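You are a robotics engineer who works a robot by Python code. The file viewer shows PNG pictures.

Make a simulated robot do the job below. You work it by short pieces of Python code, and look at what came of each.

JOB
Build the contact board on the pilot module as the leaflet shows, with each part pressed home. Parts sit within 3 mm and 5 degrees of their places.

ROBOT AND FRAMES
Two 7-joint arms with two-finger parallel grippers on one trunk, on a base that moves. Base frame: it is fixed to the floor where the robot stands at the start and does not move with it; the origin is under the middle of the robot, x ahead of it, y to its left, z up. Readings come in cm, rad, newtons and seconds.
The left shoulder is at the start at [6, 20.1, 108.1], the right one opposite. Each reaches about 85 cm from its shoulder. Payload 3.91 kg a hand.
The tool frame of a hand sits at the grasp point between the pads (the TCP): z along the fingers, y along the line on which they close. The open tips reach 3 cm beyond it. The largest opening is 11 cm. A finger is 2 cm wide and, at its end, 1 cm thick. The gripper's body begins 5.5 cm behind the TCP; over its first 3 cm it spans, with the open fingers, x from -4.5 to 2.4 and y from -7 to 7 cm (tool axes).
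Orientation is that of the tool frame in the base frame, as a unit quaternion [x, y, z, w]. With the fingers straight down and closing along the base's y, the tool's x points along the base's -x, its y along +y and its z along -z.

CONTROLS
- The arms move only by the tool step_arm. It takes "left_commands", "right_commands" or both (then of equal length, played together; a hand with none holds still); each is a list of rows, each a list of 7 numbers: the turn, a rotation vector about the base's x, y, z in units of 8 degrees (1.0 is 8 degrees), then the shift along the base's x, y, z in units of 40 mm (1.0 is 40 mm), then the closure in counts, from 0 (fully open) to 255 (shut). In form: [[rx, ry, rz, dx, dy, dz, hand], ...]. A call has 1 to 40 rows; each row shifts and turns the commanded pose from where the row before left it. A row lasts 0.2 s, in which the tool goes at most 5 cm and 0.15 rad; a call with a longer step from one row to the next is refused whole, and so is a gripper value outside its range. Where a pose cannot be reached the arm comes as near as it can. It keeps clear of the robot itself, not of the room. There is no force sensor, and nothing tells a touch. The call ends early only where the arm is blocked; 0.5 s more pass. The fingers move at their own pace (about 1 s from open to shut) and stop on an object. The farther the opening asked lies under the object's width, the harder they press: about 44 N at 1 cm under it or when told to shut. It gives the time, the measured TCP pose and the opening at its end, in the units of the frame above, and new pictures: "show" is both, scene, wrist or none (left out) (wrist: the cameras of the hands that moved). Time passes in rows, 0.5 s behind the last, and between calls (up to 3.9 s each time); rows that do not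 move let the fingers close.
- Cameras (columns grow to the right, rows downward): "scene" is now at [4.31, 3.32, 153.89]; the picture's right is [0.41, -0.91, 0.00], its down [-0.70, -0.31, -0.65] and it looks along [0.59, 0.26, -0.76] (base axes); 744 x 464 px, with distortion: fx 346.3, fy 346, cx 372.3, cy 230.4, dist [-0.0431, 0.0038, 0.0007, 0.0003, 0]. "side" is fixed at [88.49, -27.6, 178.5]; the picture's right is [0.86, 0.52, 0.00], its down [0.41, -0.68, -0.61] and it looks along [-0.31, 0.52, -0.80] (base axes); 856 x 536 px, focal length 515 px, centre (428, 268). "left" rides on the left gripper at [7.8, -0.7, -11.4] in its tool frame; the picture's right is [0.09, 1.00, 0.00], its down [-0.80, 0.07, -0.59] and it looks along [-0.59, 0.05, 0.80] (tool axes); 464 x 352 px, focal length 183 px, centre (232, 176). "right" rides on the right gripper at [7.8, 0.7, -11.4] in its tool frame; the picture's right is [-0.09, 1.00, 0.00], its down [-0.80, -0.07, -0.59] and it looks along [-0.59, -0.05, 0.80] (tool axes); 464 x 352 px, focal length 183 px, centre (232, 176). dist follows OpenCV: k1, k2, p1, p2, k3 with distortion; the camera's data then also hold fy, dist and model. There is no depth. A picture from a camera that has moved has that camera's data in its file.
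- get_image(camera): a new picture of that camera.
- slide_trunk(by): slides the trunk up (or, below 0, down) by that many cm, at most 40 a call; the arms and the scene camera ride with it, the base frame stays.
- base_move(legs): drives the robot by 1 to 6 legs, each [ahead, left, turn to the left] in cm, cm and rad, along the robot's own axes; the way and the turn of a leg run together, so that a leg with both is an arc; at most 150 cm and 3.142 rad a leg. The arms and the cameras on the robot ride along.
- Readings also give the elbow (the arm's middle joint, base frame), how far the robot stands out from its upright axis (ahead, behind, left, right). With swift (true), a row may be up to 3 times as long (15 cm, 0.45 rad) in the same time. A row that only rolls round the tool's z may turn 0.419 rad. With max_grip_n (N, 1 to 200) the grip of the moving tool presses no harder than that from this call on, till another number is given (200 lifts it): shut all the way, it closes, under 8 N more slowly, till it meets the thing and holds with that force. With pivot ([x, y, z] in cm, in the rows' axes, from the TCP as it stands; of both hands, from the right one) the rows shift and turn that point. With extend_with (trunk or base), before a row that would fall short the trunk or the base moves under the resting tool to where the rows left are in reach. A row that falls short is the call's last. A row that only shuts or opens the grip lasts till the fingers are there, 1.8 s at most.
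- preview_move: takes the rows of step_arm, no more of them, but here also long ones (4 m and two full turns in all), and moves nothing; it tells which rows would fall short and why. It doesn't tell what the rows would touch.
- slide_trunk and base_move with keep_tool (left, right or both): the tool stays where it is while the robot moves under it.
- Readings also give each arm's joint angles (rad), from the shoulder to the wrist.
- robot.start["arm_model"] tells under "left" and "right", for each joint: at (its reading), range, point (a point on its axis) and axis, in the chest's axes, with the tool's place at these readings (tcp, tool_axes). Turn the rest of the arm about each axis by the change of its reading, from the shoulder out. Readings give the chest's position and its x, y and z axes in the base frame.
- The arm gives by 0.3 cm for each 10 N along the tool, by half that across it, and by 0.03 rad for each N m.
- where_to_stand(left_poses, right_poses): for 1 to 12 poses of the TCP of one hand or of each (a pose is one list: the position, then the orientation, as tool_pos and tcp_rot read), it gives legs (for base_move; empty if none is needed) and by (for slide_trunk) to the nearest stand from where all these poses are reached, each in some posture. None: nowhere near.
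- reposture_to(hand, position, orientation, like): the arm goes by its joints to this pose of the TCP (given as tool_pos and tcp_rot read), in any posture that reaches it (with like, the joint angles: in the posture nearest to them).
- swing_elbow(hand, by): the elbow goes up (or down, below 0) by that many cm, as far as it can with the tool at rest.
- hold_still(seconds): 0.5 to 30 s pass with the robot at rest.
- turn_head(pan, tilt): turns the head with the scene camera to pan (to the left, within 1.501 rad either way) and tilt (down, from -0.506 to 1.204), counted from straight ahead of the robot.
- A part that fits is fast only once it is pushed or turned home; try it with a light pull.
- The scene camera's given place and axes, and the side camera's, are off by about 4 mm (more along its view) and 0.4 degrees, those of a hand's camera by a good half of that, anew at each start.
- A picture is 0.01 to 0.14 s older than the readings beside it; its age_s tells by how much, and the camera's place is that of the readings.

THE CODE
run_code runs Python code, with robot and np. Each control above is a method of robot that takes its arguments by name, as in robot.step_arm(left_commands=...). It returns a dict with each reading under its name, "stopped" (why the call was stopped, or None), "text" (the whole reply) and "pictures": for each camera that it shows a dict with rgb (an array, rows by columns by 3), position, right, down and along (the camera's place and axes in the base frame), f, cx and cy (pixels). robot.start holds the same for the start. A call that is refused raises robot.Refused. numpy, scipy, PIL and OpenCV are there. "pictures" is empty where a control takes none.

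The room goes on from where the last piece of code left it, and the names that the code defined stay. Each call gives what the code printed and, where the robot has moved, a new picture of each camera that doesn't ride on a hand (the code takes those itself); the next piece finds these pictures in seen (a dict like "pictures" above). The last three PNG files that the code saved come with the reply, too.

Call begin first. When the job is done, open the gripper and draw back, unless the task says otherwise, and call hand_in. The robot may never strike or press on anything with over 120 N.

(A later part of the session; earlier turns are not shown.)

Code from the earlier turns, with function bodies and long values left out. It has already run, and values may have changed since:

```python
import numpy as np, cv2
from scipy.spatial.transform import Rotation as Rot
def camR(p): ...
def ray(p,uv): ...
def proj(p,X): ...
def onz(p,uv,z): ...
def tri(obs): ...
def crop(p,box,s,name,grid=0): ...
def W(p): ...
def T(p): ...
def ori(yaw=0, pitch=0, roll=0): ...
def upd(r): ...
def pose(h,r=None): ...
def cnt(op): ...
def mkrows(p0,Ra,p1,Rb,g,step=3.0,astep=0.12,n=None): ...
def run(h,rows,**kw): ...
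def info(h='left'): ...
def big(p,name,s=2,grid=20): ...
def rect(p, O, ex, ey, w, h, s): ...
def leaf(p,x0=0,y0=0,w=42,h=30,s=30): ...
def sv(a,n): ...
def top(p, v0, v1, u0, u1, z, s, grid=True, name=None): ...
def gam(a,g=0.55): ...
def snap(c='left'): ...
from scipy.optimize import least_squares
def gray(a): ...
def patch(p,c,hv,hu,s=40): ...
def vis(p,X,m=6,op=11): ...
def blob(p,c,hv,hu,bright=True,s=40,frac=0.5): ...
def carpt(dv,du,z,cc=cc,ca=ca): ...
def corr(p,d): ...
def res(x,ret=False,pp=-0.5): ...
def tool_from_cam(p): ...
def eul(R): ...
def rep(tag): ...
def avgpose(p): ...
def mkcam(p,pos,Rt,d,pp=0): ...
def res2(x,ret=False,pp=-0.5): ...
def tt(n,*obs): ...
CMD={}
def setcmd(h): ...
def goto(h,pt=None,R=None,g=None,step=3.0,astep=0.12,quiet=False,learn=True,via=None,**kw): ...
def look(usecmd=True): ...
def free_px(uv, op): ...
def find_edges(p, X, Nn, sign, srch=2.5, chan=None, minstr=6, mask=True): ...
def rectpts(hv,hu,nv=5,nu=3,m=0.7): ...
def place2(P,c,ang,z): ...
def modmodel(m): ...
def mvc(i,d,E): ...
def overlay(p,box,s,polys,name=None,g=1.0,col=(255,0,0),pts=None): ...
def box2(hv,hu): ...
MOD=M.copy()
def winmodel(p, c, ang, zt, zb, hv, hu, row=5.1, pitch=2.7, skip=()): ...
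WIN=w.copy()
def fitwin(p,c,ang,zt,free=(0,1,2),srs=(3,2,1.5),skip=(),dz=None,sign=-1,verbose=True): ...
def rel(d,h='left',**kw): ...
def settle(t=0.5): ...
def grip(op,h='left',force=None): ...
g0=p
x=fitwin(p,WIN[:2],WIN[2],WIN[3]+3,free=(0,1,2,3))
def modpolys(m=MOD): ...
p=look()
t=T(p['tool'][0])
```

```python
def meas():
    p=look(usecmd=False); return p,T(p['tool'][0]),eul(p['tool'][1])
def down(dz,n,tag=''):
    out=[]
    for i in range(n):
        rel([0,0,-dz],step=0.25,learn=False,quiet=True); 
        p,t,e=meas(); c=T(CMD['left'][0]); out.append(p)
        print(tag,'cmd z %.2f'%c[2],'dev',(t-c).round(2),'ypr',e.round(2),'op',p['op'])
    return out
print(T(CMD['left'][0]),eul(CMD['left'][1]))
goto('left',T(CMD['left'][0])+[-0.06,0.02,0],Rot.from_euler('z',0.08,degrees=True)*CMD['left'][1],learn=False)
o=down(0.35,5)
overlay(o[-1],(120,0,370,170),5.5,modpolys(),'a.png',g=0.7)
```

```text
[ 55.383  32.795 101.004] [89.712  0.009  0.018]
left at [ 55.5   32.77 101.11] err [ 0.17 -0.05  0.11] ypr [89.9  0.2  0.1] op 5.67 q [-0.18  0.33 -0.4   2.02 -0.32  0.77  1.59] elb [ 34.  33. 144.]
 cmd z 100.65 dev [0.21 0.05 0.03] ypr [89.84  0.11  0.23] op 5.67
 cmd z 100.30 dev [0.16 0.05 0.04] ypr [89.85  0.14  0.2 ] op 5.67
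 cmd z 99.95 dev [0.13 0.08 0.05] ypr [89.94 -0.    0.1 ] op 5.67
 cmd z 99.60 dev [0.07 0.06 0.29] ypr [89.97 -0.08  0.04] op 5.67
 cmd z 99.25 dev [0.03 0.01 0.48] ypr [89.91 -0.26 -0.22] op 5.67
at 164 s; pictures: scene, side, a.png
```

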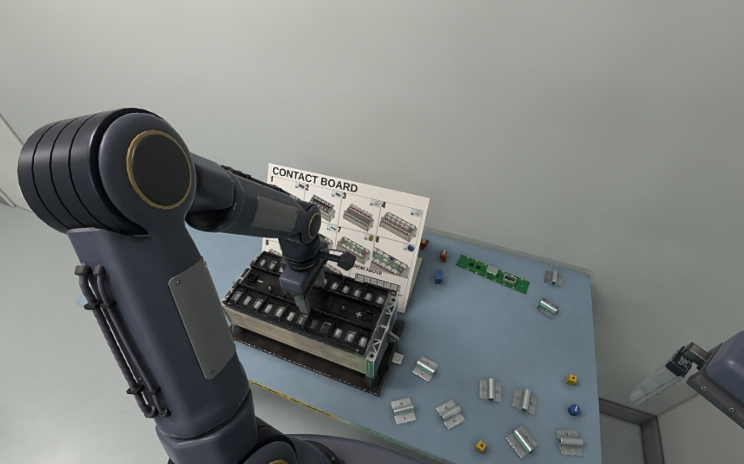

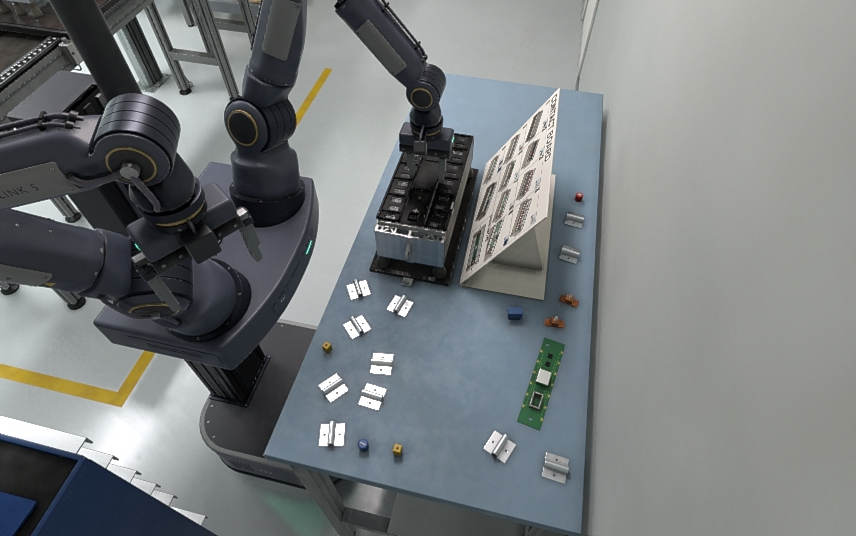

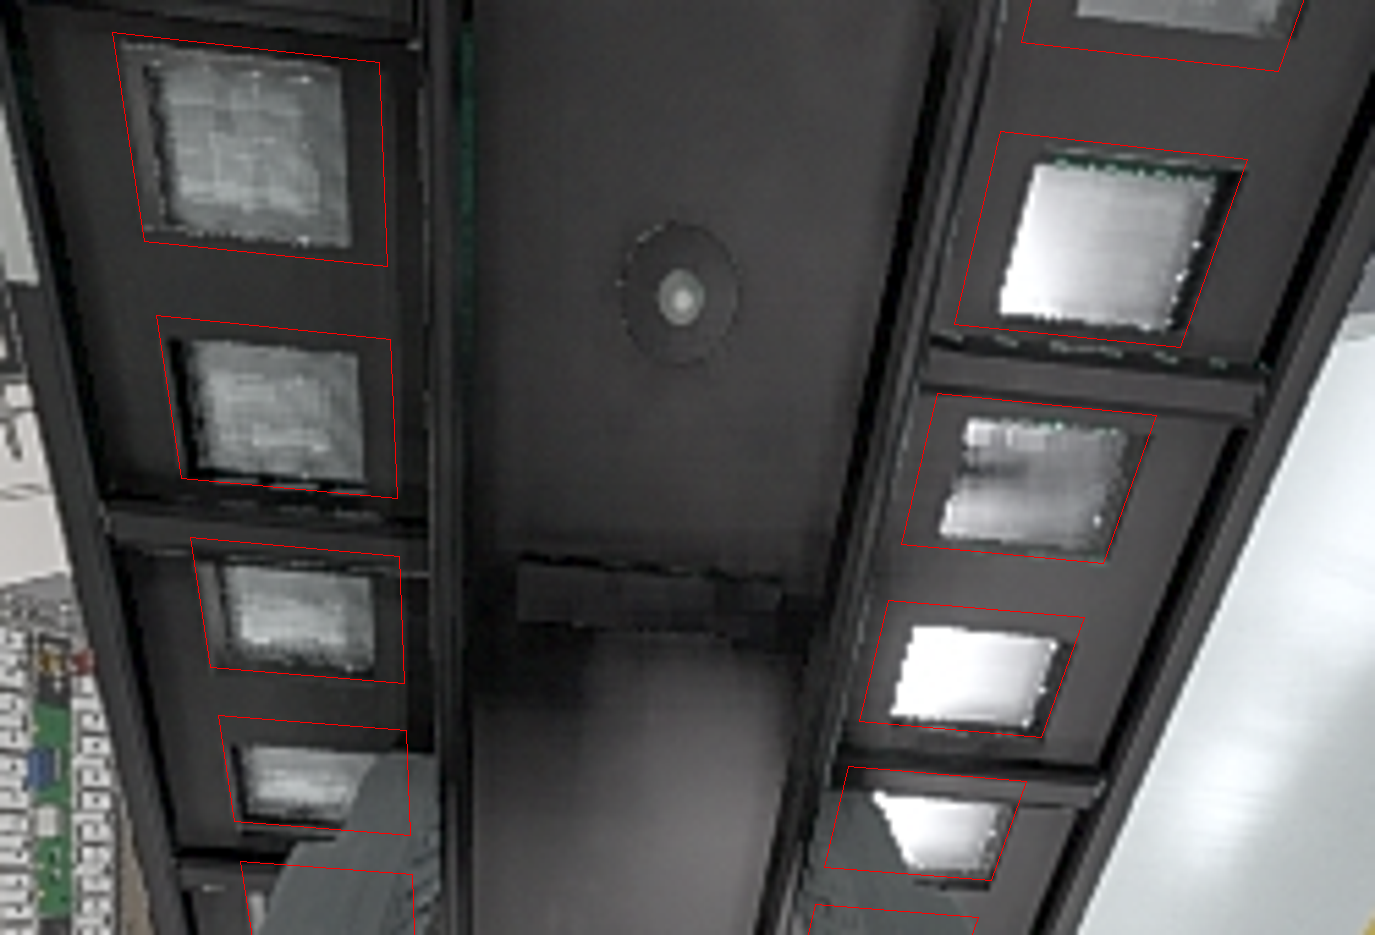

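```python
o=down(0.2,3)
overlay(o[-1],(120,0,370,170),5.5,modpolys(),'a.png',g=0.7)
crop(robot.get_image(camera='scene')['pictures']['scene'],(200,230,420,380),6,'b.png')
```

```text
cmd z 99.05 dev [0.17 0.03 0.65] ypr [89.97 -0.16 -0.21] op 5.67
 cmd z 98.85 dev [0.09 0.03 0.71] ypr [89.97 -0.27 -0.56] op 5.67
 cmd z 98.65 dev [ 0.15 -0.07  0.81] ypr [89.93  0.1  -0.35] op 5.67
at 166 s; pictures: scene, side, a.png, b.png
```

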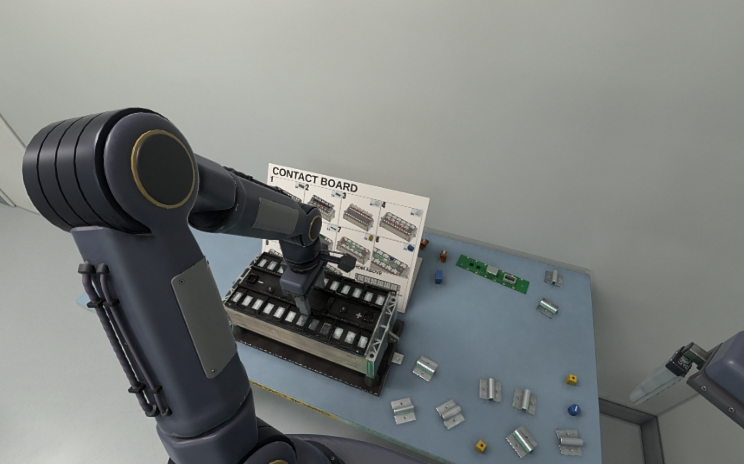

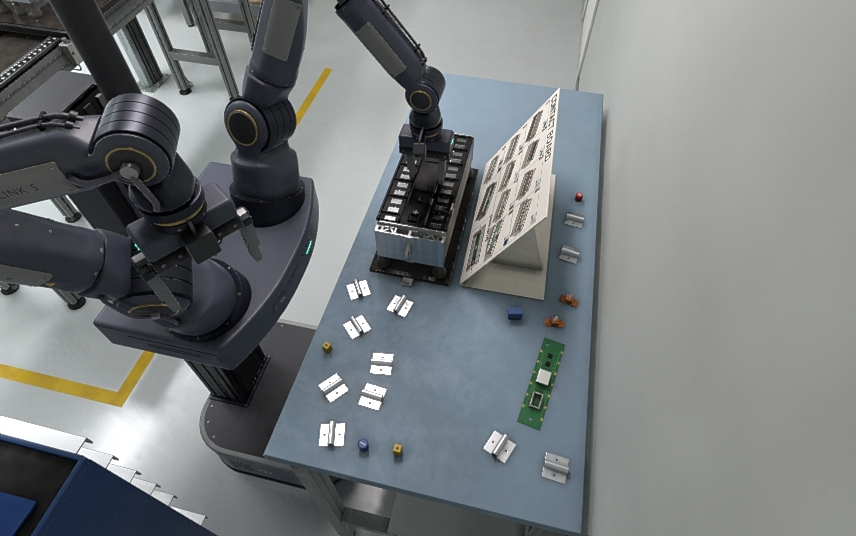

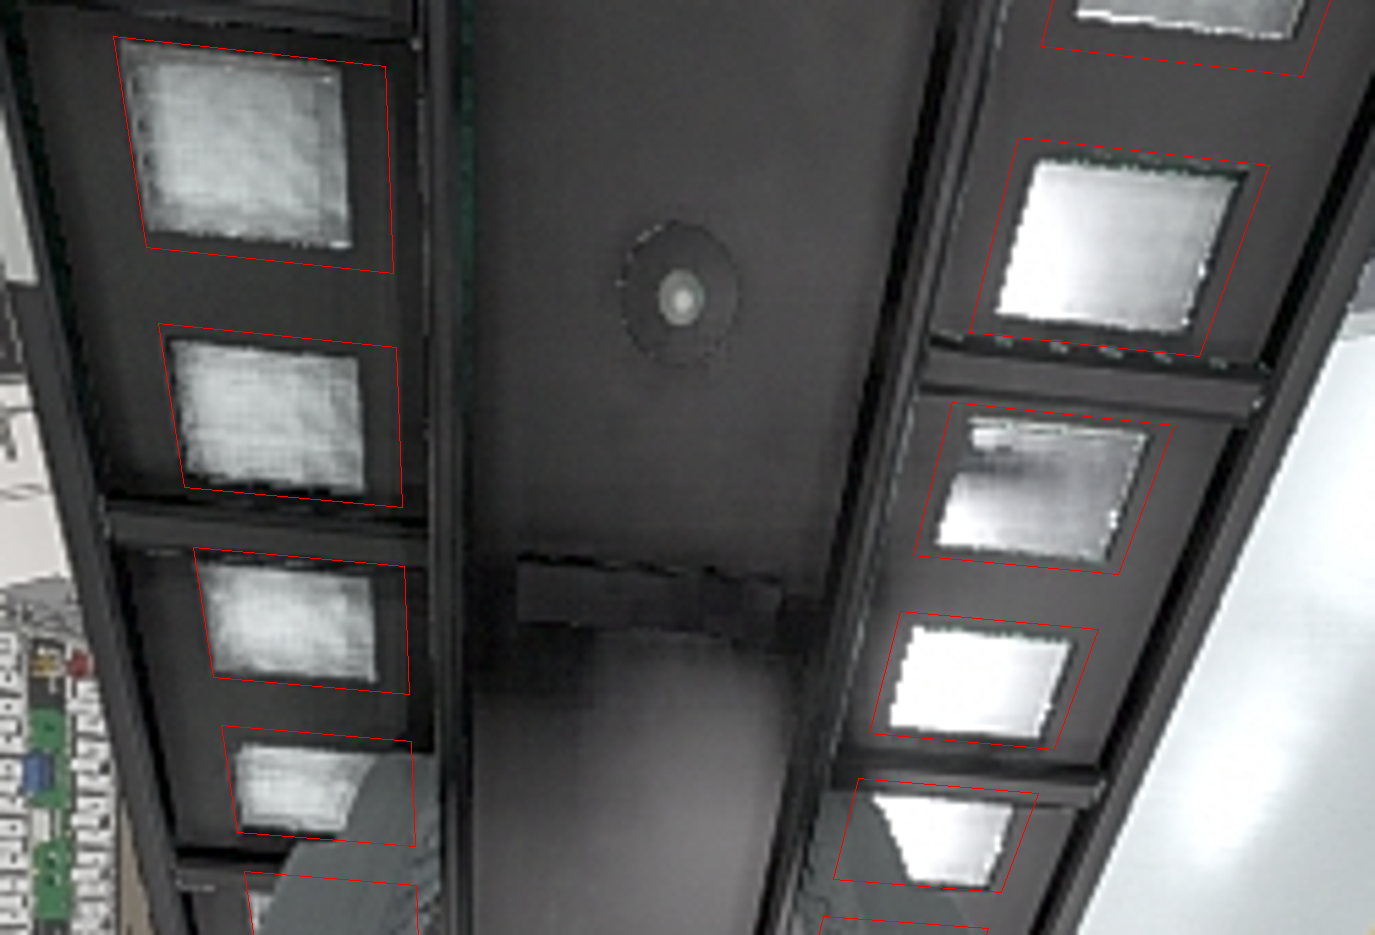

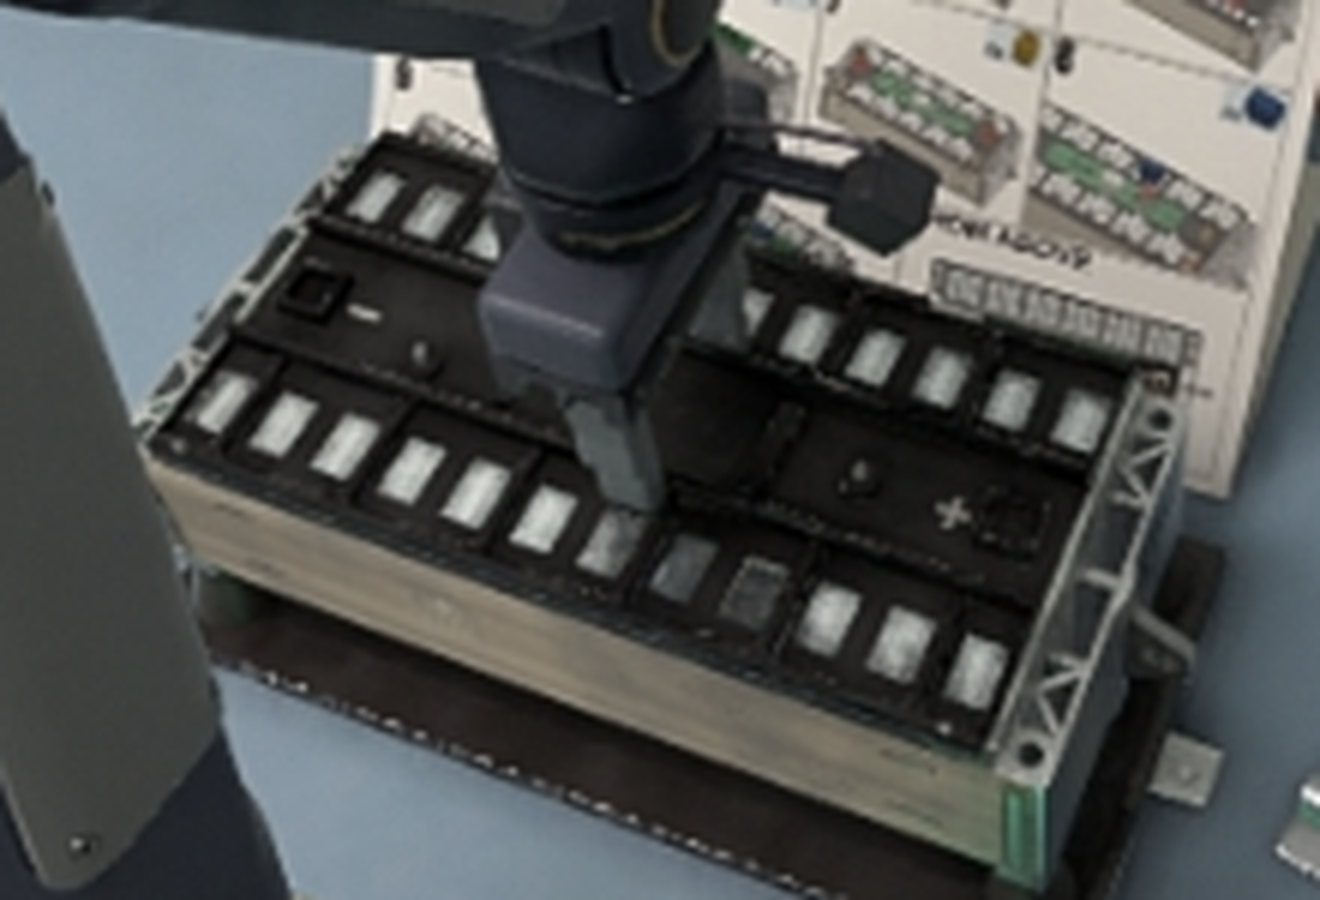

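```python
o=down(0.2,2)
pa=o[-1]
o2=down(-0.4,4,'up')
pb=o2[-1]
sv(np.vstack([overlay(q,(120,0,370,110),5.5,modpolys(),None,g=0.7) for q in (pa,pb)]),'a.png')
```

```text
cmd z 98.45 dev [ 0.08 -0.05  0.86] ypr [89.95  0.13 -0.06] op 5.67
 cmd z 98.25 dev [ 0.12 -0.07  1.03] ypr [89.95  0.13  0.03] op 5.67
up cmd z 98.65 dev [ 0.12 -0.07  0.63] ypr [89.95  0.2   0.02] op 5.67
up cmd z 99.05 dev [ 0.12 -0.07  0.23] ypr [89.95  0.2   0.03] op 5.67
up cmd z 99.45 dev [ 0.12 -0.07 -0.16] ypr [89.95  0.21  0.04] op 5.67
up cmd z 99.85 dev [ 0.05 -0.08 -0.37] ypr [90.01  0.25  1.  ] op 5.67
at 169 s; pictures: scene, side, a.png
```

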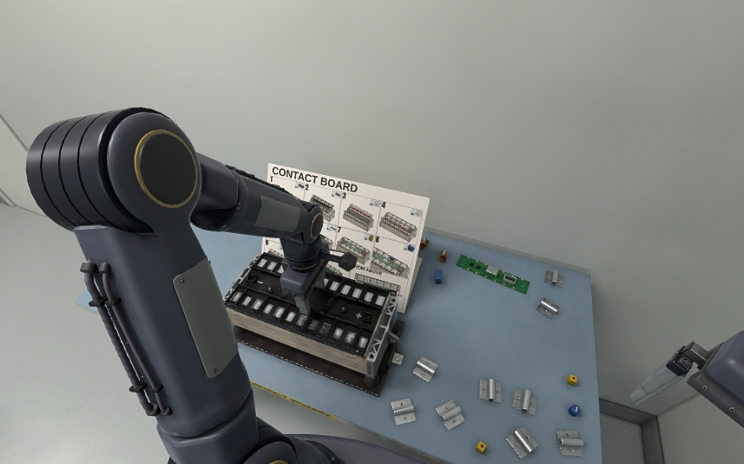

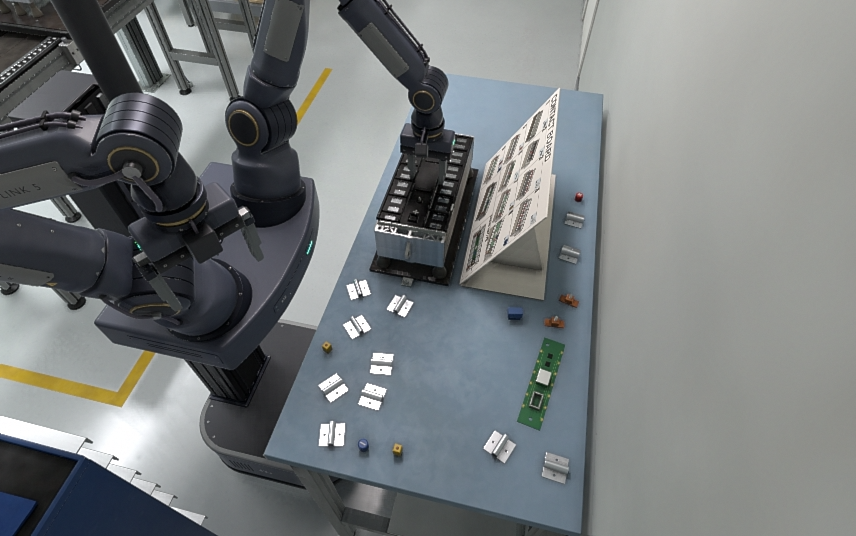

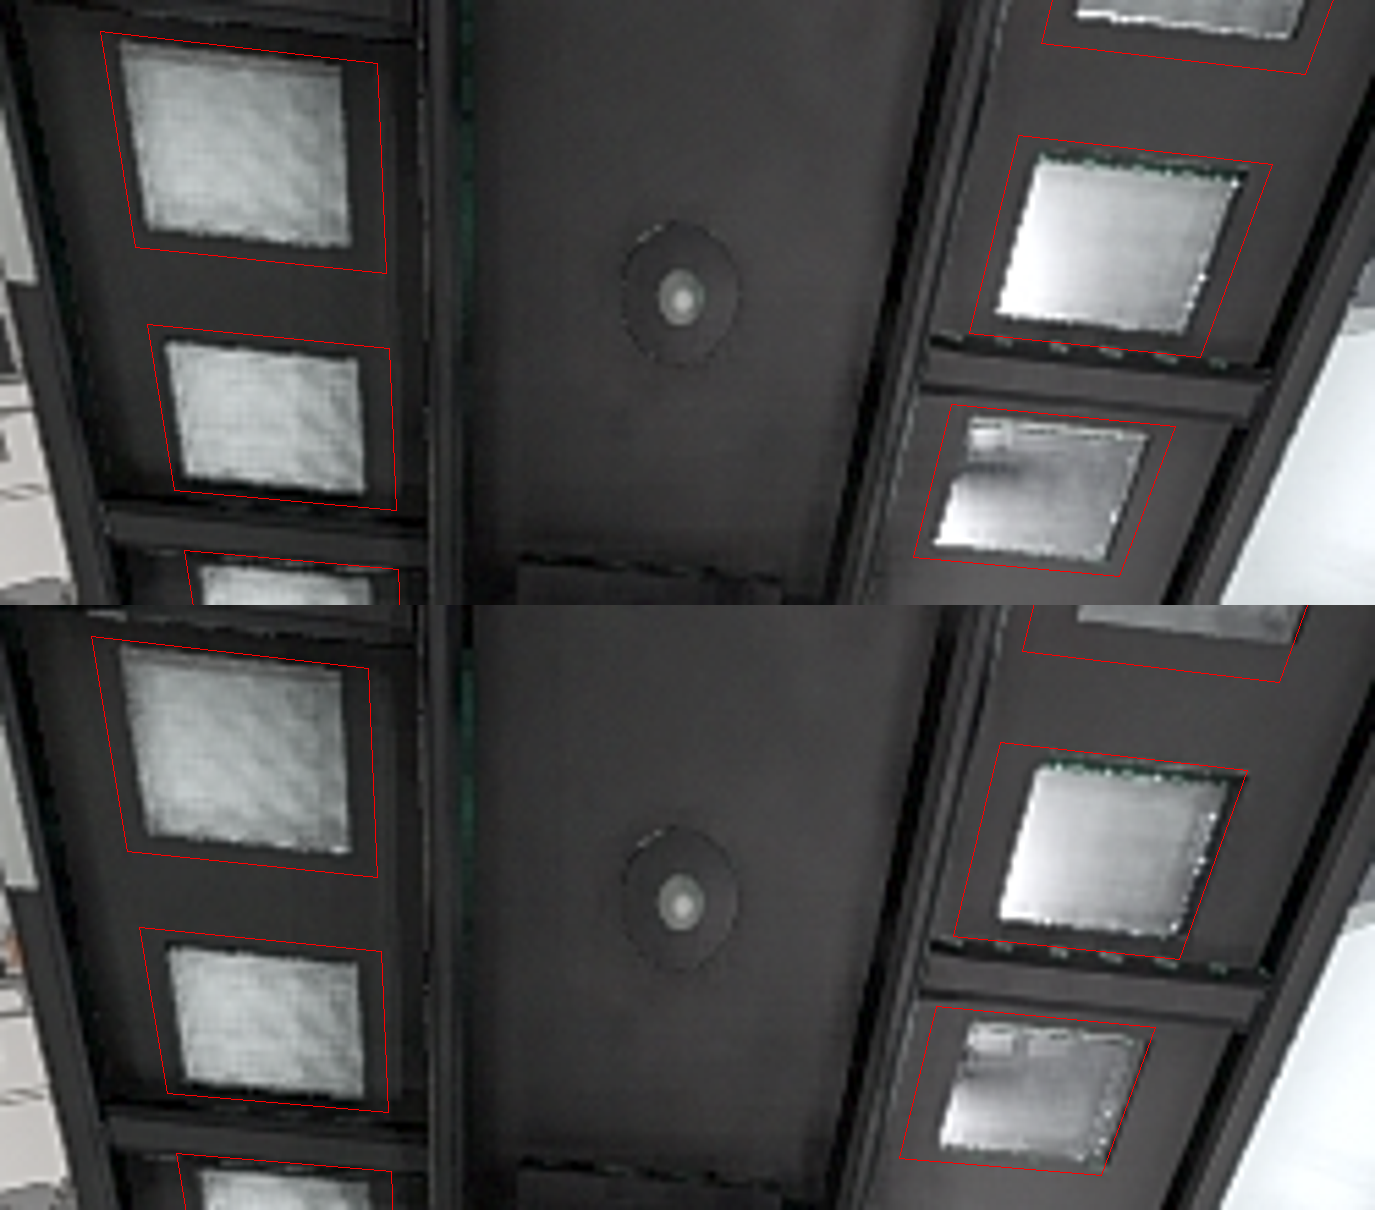

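```python
o=down(0.6,2)+down(0.3,2)
pa=o[-1]
rel([0,0,1.15],learn=False,step=0.4); p,t,e=meas(); print(t,e)
grip(7.0)
rel([0,0,3],step=0.8,learn=False); settle()
p=look()
sv(np.vstack([overlay(q,(120,0,370,110),5.5,modpolys(),None,g=0.7) for q in (pa,p)]),'a.png')
fitwin(p,MOD[:2],0,96.11,free=(0,1,2,3),dz=0.1)
```

```text
cmd z 99.25 dev [ 0.14 -0.06  0.3 ] ypr [89.93  0.33  1.11] op 5.67
 cmd z 98.65 dev [ 0.13 -0.02  0.65] ypr [89.99  0.04 -0.16] op 5.67
 cmd z 98.35 dev [0.05 0.03 0.95] ypr [89.95  0.12  0.  ] op 5.67
 cmd z 98.05 dev [0.05 0.03 1.25] ypr [89.96  0.13 -0.  ] op 5.67
left at [55.42 32.76 99.29] err [ 0.1  -0.06  0.09] ypr [89.9 -0.   0. ] op 5.67 q [-0.16  0.38 -0.4   2.04 -0.31  0.7   1.58] elb [ 35.  33. 144.]
[55.375 32.84  99.297] [89.957  0.148  0.011]
opening 7.0
left at [ 55.43  32.79 102.35] err [ 0.11 -0.03  0.15] ypr [89.9  0.2 -0. ] op 7.01 q [-0.2   0.3  -0.4   2.01 -0.32  0.81  1.6 ] elb [ 33.  33. 145.]
fitwin [55.335 34.211] ang 0.07 z 95.98 n 134 rms 0.30
at 176 s; pictures: scene, side, a.png
```

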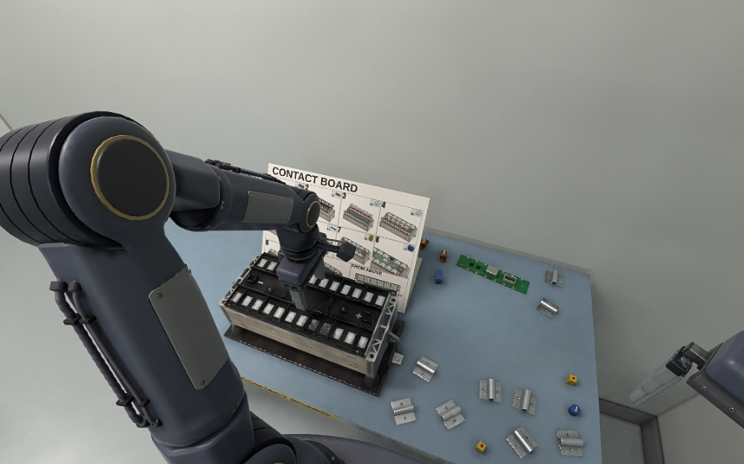

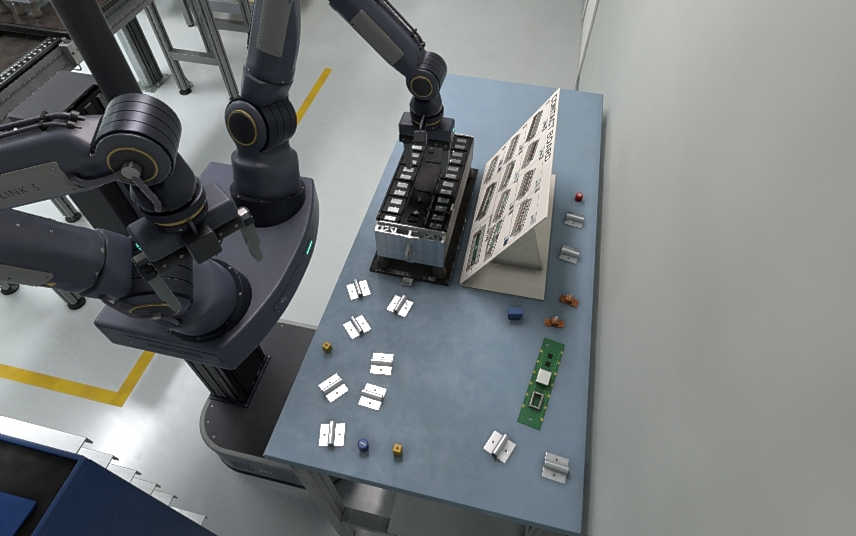

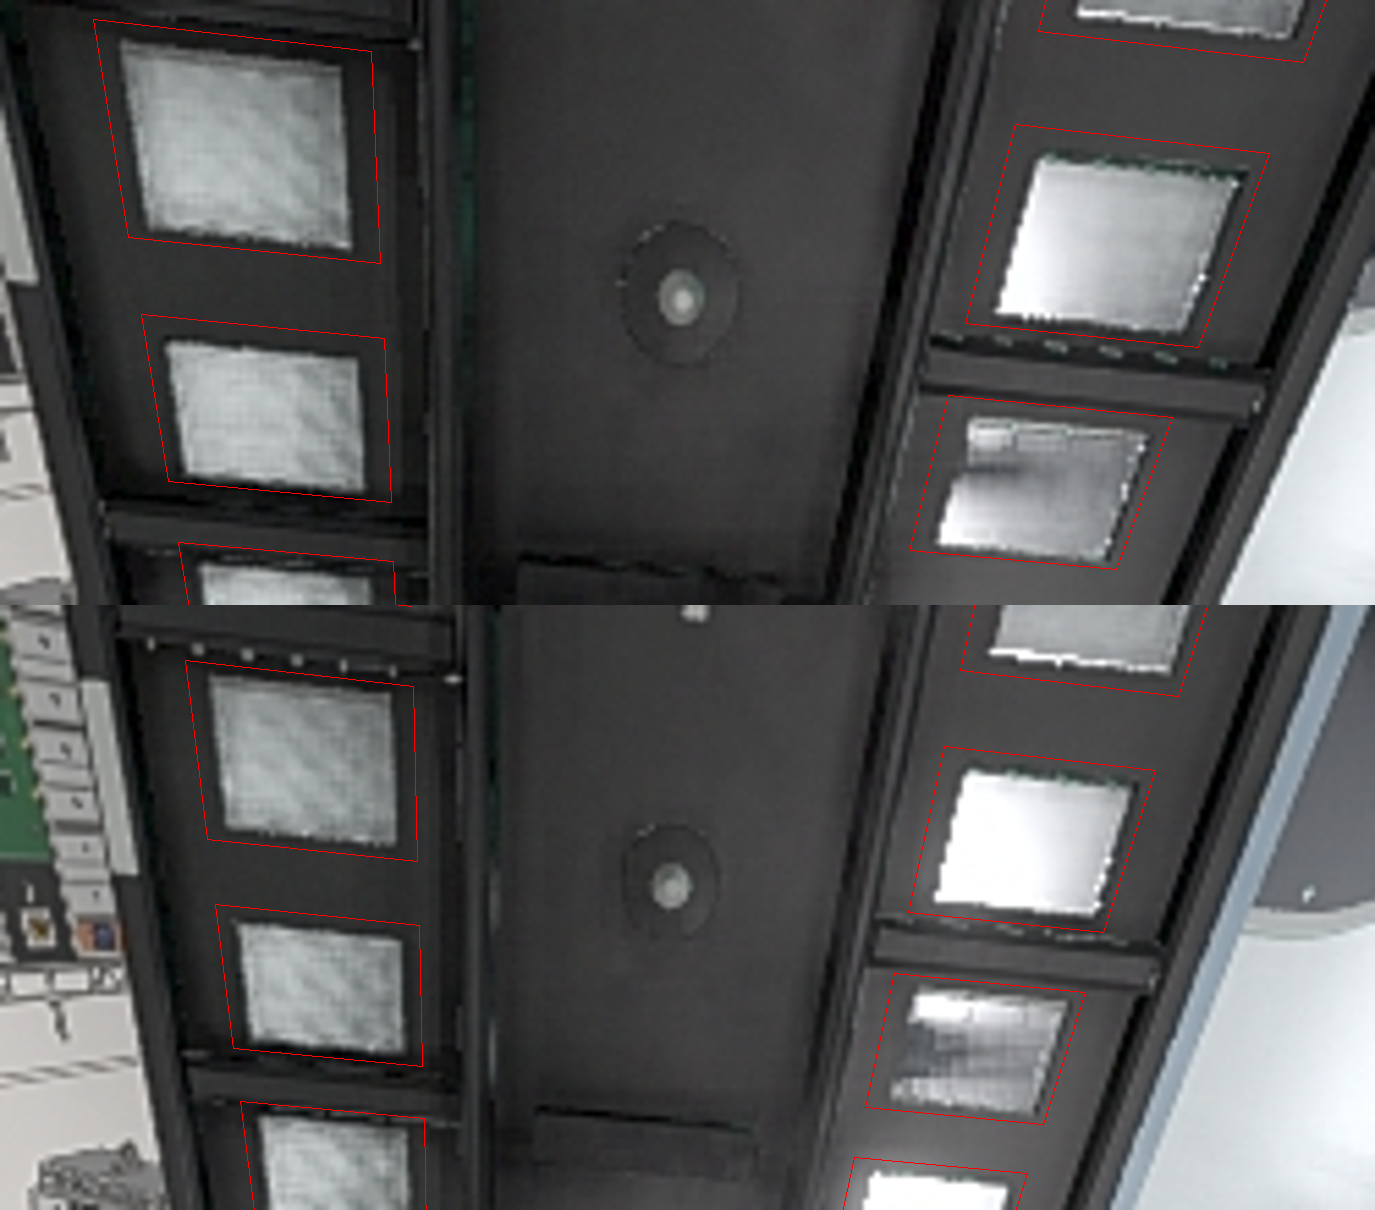

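```python
grip(11)
KV=[]
for pt,o in [([55.4,25,102],(90,0,0)),([55.4,47,102],(90,0,0)),([56,46,102],(0,0,0)),([62,44,102],(0,0,0)),([62,24,102],(0,0,0)),([56,22,102],(0,0,0)),([58,34,103],(0,0,0))]:
    goto('left',pt,ori(*o),step=2.5,astep=0.12,quiet=True); settle(); p=look(); KV.append(p)
    x=fitwin(p,MOD[:2],0,96.0,free=(0,1,2,3),dz=0.1); p['fit']=x
sv(np.vstack([np.hstack([gam(top(KV[i],47,64,33,52,96.11,36),0.6),gam(top(KV[j],47,64,16,35,96.11,36),0.6)]) for i,j in((3,4),(2,5))]),'a.png')
```

```text
opening 10.99
fitwin [55.363 34.23 ] ang -0.02 z 95.93 n 155 rms 0.34
fitwin [55.352 34.162] ang -0.01 z 95.99 n 136 rms 0.30
fitwin [55.418 34.138] ang 0.09 z 95.98 n 217 rms 0.40
fitwin [55.439 34.077] ang 0.15 z 96.02 n 139 rms 0.39
fitwin [55.42  34.206] ang 0.08 z 95.94 n 148 rms 0.31
fitwin [55.282 34.256] ang 0.03 z 95.92 n 204 rms 0.32
fitwin [55.385 34.24 ] ang 0.07 z 96.01 n 279 rms 0.36
at 194 s; pictures: scene, side, a.png
```

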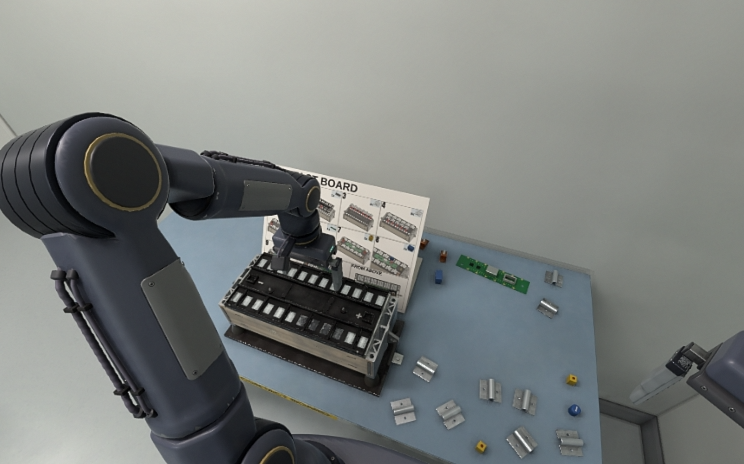

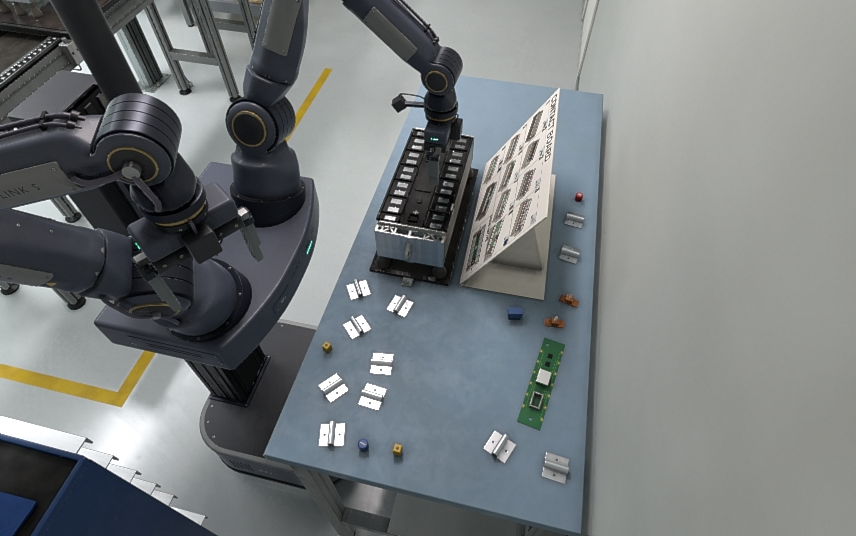

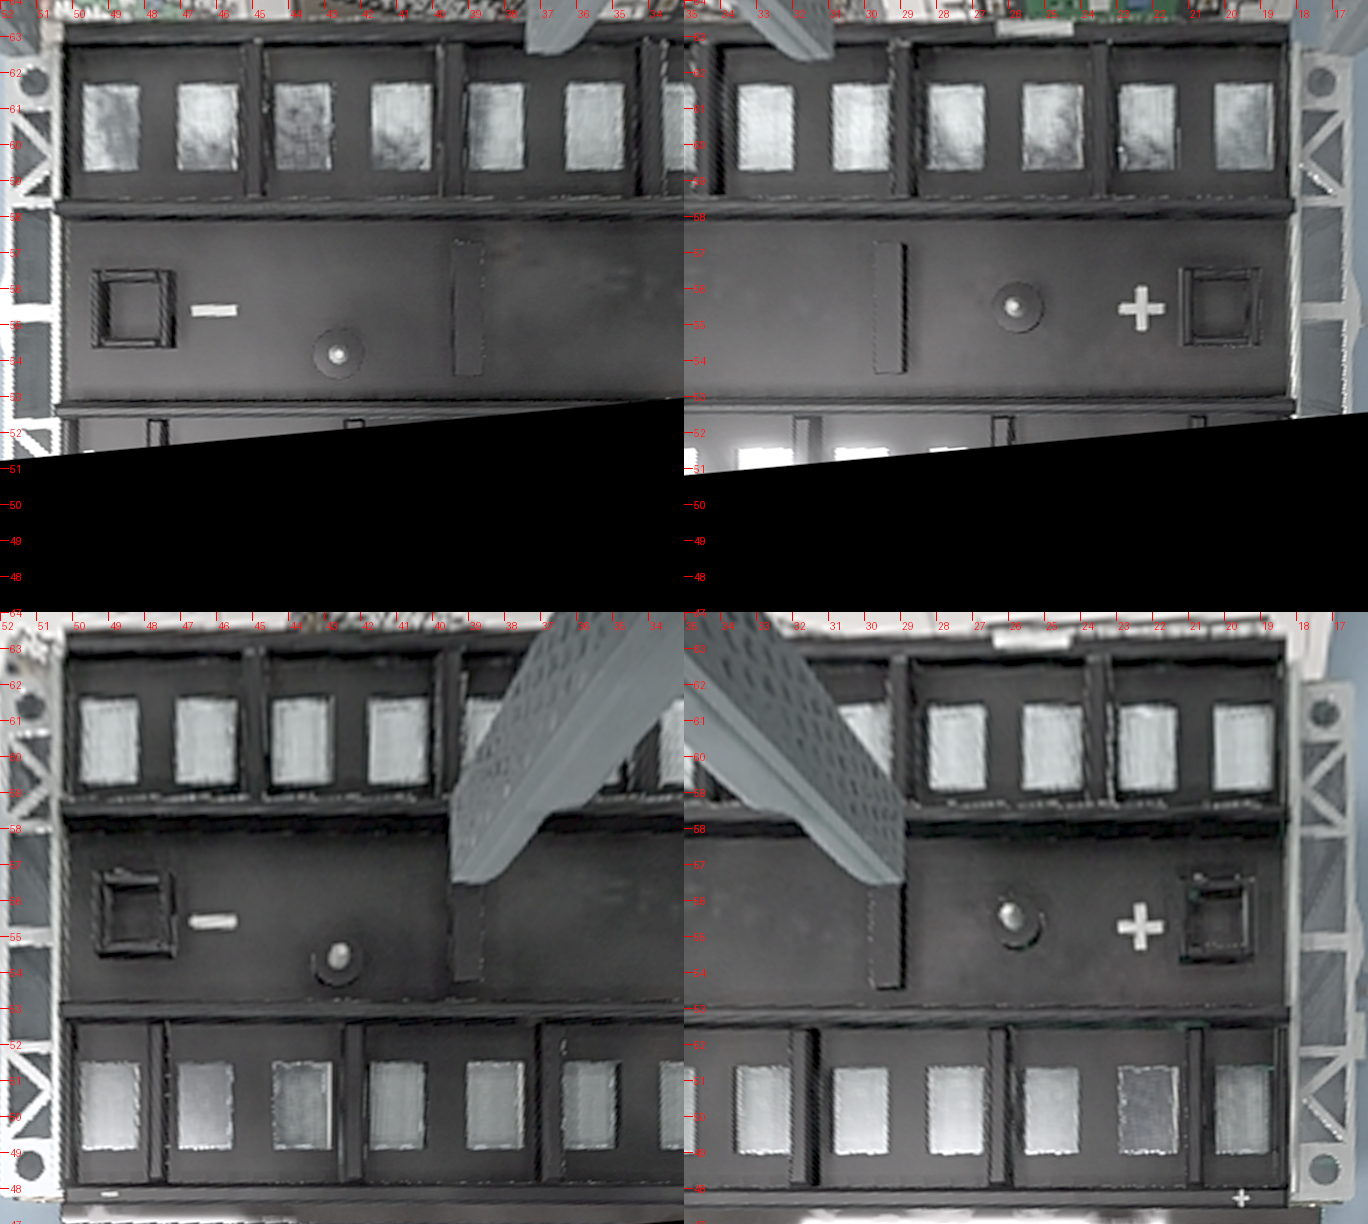

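```python
goto('left',[52,0,106],ori(0,0),via=[([56,25,106],None)],quiet=True)
goto('left',[55,-7,98],ori(0,0)); settle(); b0=look()
top(b0,40,68,-28,14,82.2,33,name='a.png')
BV=[]
for pt,o in [([58,-7,89],(0,0,0)),([53,-7,89],(0,0,0)),([55,-12,89],(-90,0,0)),([55,-3,89],(90,0,0))]:
    goto('left',pt,ori(*o),step=2.5,astep=0.12,quiet=True); settle(); BV.append(look())
sv(np.vstack([np.hstack([cv2.resize(c['rgb'][:200],None,fx=1.5,fy=1.5,interpolation=cv2.INTER_CUBIC) for c in BV[i:i+2]]) for i in (0,2)]),'b.png')
sv(np.vstack([np.hstack([top(c,50,60,-12,-2,82.2,60) for c in BV[i:i+2]]) for i in (0,2)]),'c.png')
```

```text
left at [55.17 -7.21 98.15] err [ 0.17 -0.21  0.15] ypr [ 0.3 -0.2 -0.1] op 10.99 q [-0.72  0.94  0.08  1.61 -0.4   0.88  1.07] elb [ 43.  14. 138.]
at 214 s; pictures: scene, side, a.png, b.png, c.png
```

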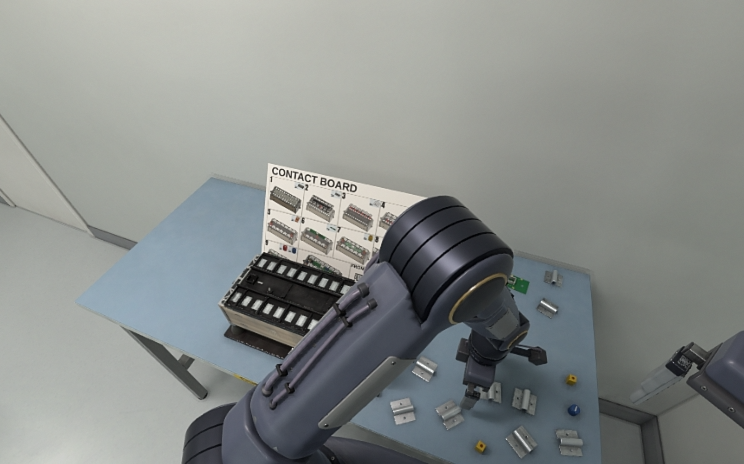

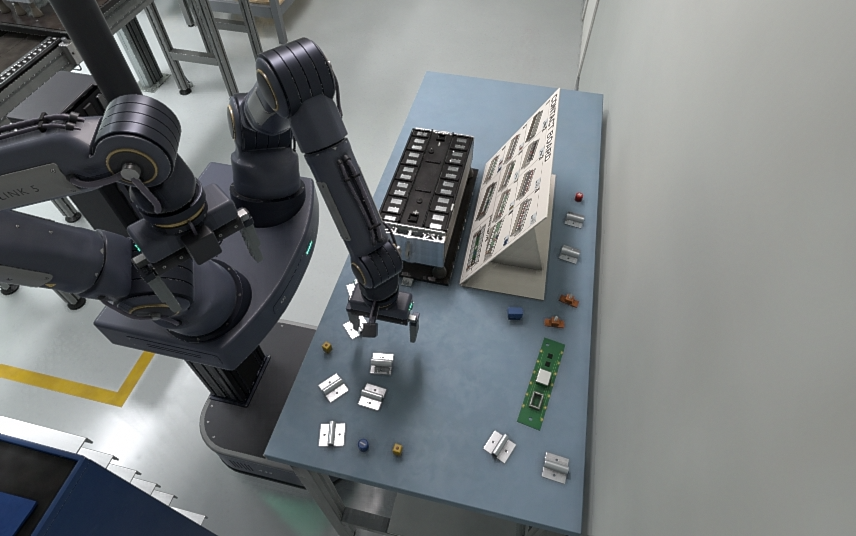

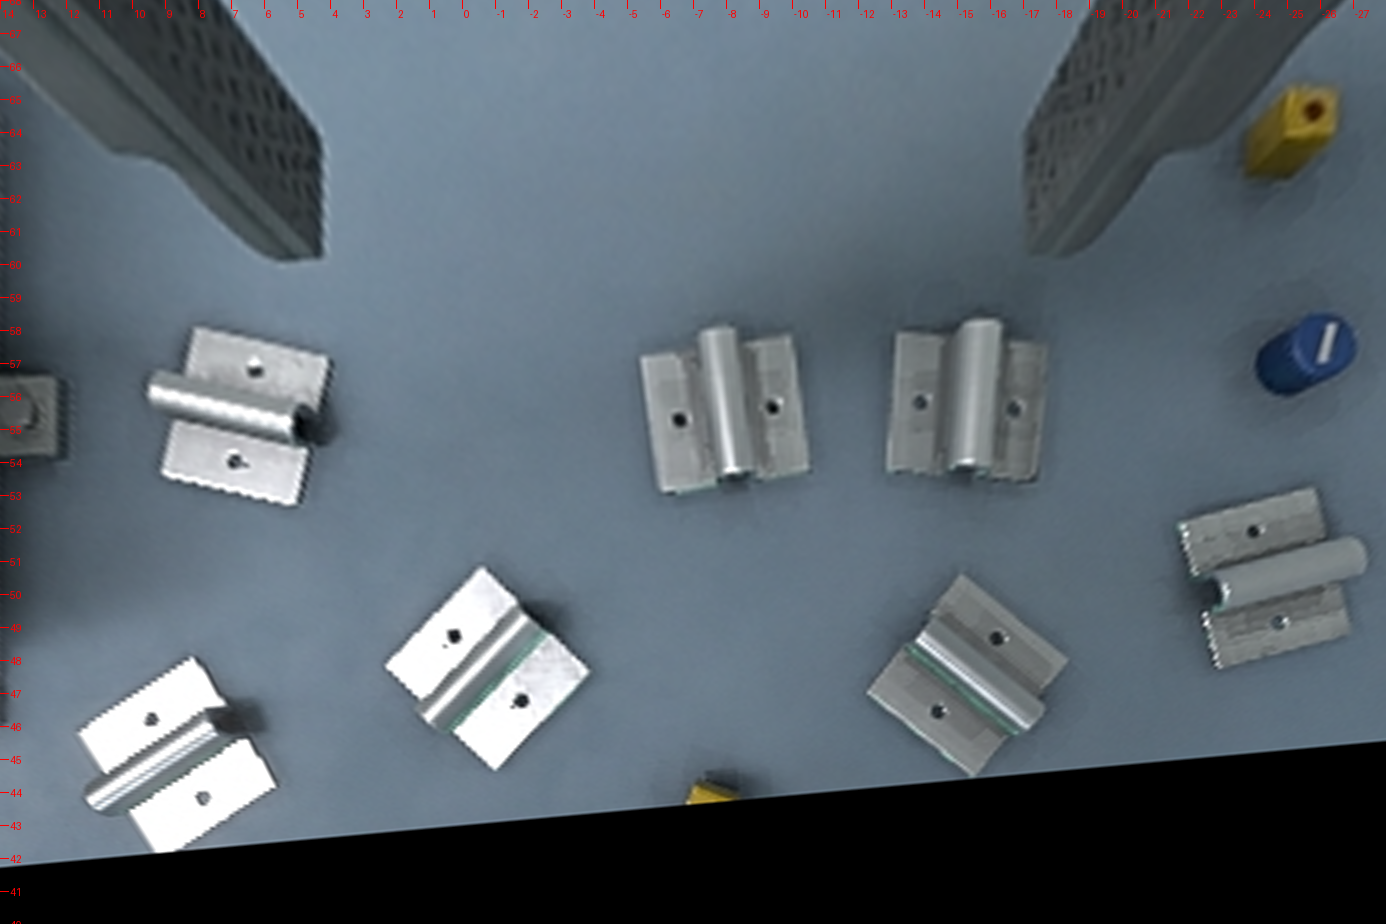

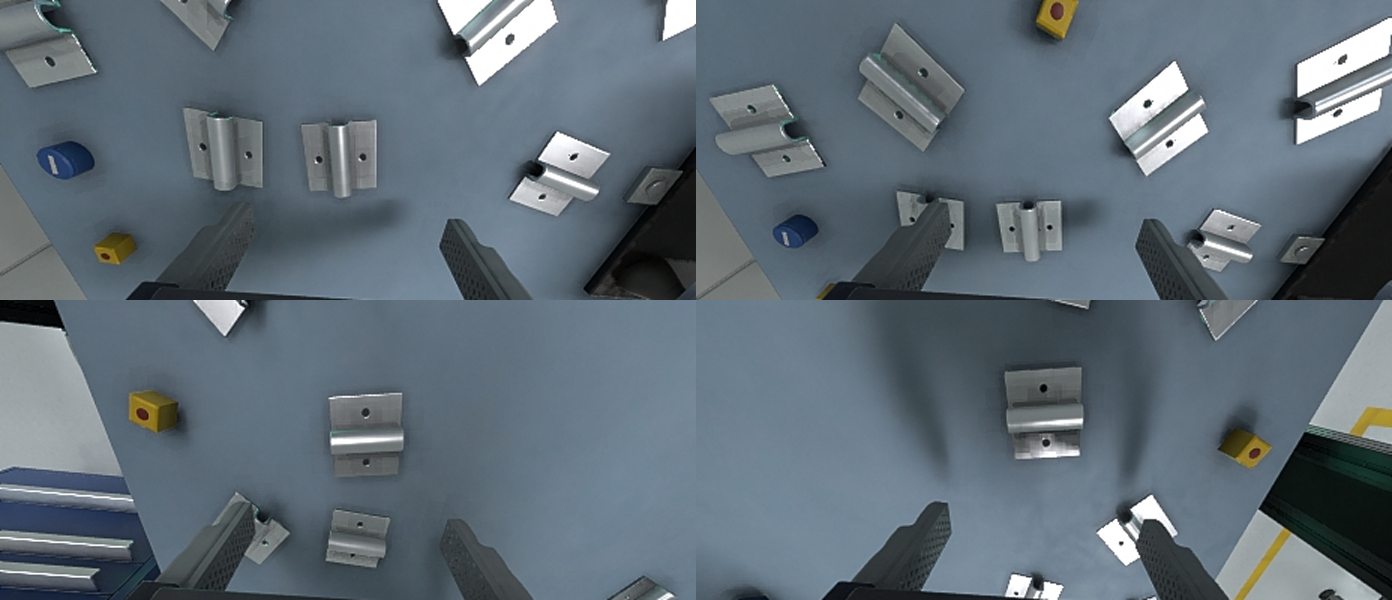

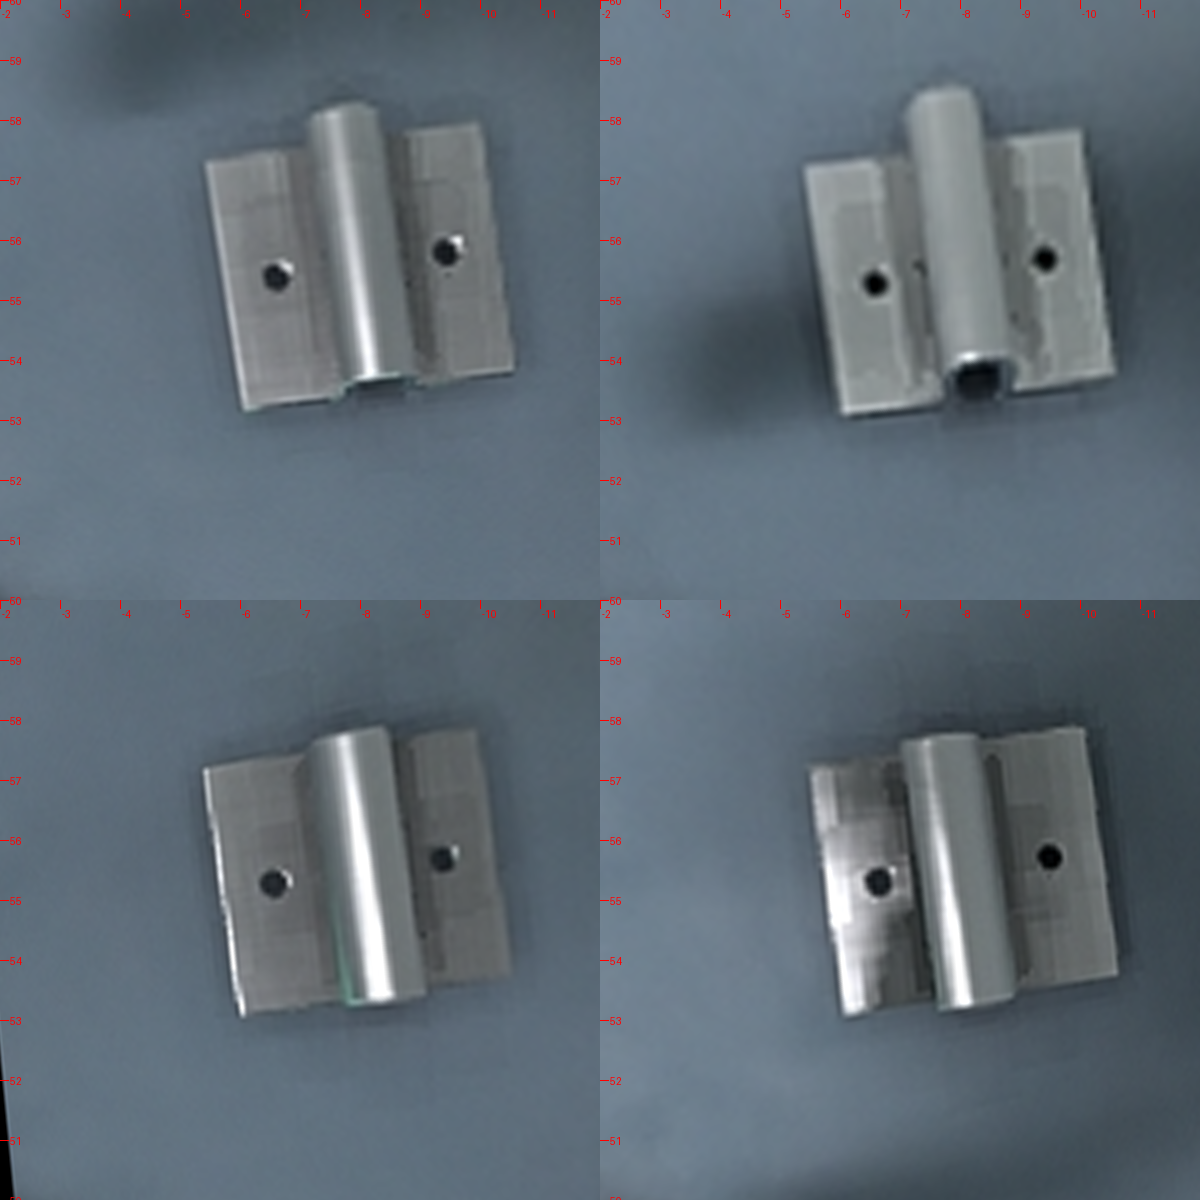

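```python
def blue(p):
    a=p['rgb'].astype(float); return 300*(a[...,2]-a[...,0])/(a.sum(2)+30)
BAR=[2.1,2.3]
def barmodel(p,c,ang,z,dims=None):
    ha,hb=dims or BAR; P=[];Nn=[]
    for s in(-1,1):
        for t in np.linspace(-0.85,0.85,10): P.append([t*ha,s*hb]); Nn.append([0,s])
        for t in np.r_[np.linspace(-2.1,-0.9,5),np.linspace(0.9,2.1,5)]: P.append([s*ha,t]); Nn.append([s,0])
    P=np.array(P); Nn=np.array(Nn,float)
    X=place2(P,c,ang,z); Nw=place2(Nn,[0,0],ang,0)
    dc=T(p['position'])-X; dc/=dc[:,2:3]
    ca,sa=np.cos(ang),np.sin(ang); da=dc[:,0]*ca+dc[:,1]*sa; db=-dc[:,0]*sa+dc[:,1]*ca
    ok=np.ones(len(P),bool)
    for h in np.linspace(0,1.4,8): ok&=~((np.abs(P[:,0]+da*h)<ha+0.25)&(np.abs(P[:,1]+db*h)<0.85))
    X[:,2]-=0.12*((dc*Nw).sum(1)>0)
    return X,Nw,ok
def fitmodel(p,model,x,free,srs,chan,sign,minstr=4,verbose=True,tag=''):
    x=np.array(x,float); free=list(free)
    for sr in srs:
        X,Nw,ok=model(x); e=find_edges(p,X,Nw,sign,sr,chan=chan,minstr=minstr); ok=ok&e[2]
        x0=x.copy()
        def f(y):
            z=x.copy(); z[free]=y
            return np.r_[((proj(p,W(model(z)[0][ok]))-e[0][ok])*e[1][ok]).sum(1),0.02*(y-x0[free])]
        so=least_squares(f,x[free],loss='soft_l1',f_scale=0.3); x[free]=so.x
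    rms=np.sqrt(np.mean(so.fun[:-len(free)]**2)) if ok.sum() else 9
    if verbose: print(tag,'fit',x[:2].round(2),'ang %.2f z %.2f'%(np.degrees(x[2]),x[3]),x[4:],'n',ok.sum(),'rms %.2f'%rms)
    p['lastpts']=e[0][ok]; p['lastrms']=rms; p['lastn']=ok.sum()
    return x
def fitbar(p,c,ang,z=82.2,free=(0,1,2),srs=(5,3,2,1.5),dark=False,**kw):
    return fitmodel(p,lambda x:barmodel(p,x[:2],x[2],x[3]),[c[0],c[1],ang,z],free,srs,None if dark else blue(p),-1 if dark else 1,**kw)
for p in BV:
    fitmodel(p,lambda x:barmodel(p,x[:2],x[2],x[3],list(x[4:6])),[55.5,-8,np.radians(8),82.2,2.1,2.3],(0,1,2,4,5),(3,2,1.5),blue(p),1)
BARS=[]
for c,a in [((55.5,-8),8),((55.7,-15.3),-4),((47.75,-0.8),-45),((47.6,-15.3),52),((50.5,-24.3),-75),((55.4,6.6),78),((45,8.6),-57)]:
    x=fitbar(b0,c,np.radians(a)); BARS.append(x)
overlay(b0,(0,0,464,150),3,[place2(box2(*BAR),x[:2],x[2],x[3]) for x in BARS],'a.png')
```

```text
fit [55.59 -8.02] ang 8.26 z 82.20 [2.095 2.316] n 38 rms 0.15
 fit [55.49 -8.  ] ang 8.08 z 82.20 [2.076 2.342] n 38 rms 0.11
 fit [55.48 -7.97] ang 8.38 z 82.20 [2.1   2.319] n 36 rms 0.15
 fit [55.5  -8.07] ang 8.24 z 82.20 [2.107 2.33 ] n 38 rms 0.24
 fit [55.47 -7.98] ang 8.17 z 82.20 [] n 38 rms 0.22
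 fit [ 55.71 -15.31] ang -4.52 z 82.20 [] n 37 rms 0.20
 fit [47.74 -0.78] ang -44.03 z 82.20 [] n 38 rms 0.13
 fit [ 47.52 -15.32] ang 51.47 z 82.20 [] n 36 rms 0.16
 fit [ 50.5  -24.38] ang -75.26 z 82.20 [] n 39 rms 0.14
 fit [55.39  6.61] ang 77.00 z 82.20 [] n 38 rms 0.20
 fit [45.01  8.67] ang -57.21 z 82.20 [] n 33 rms 0.25
at 214 s; pictures: a.png
```

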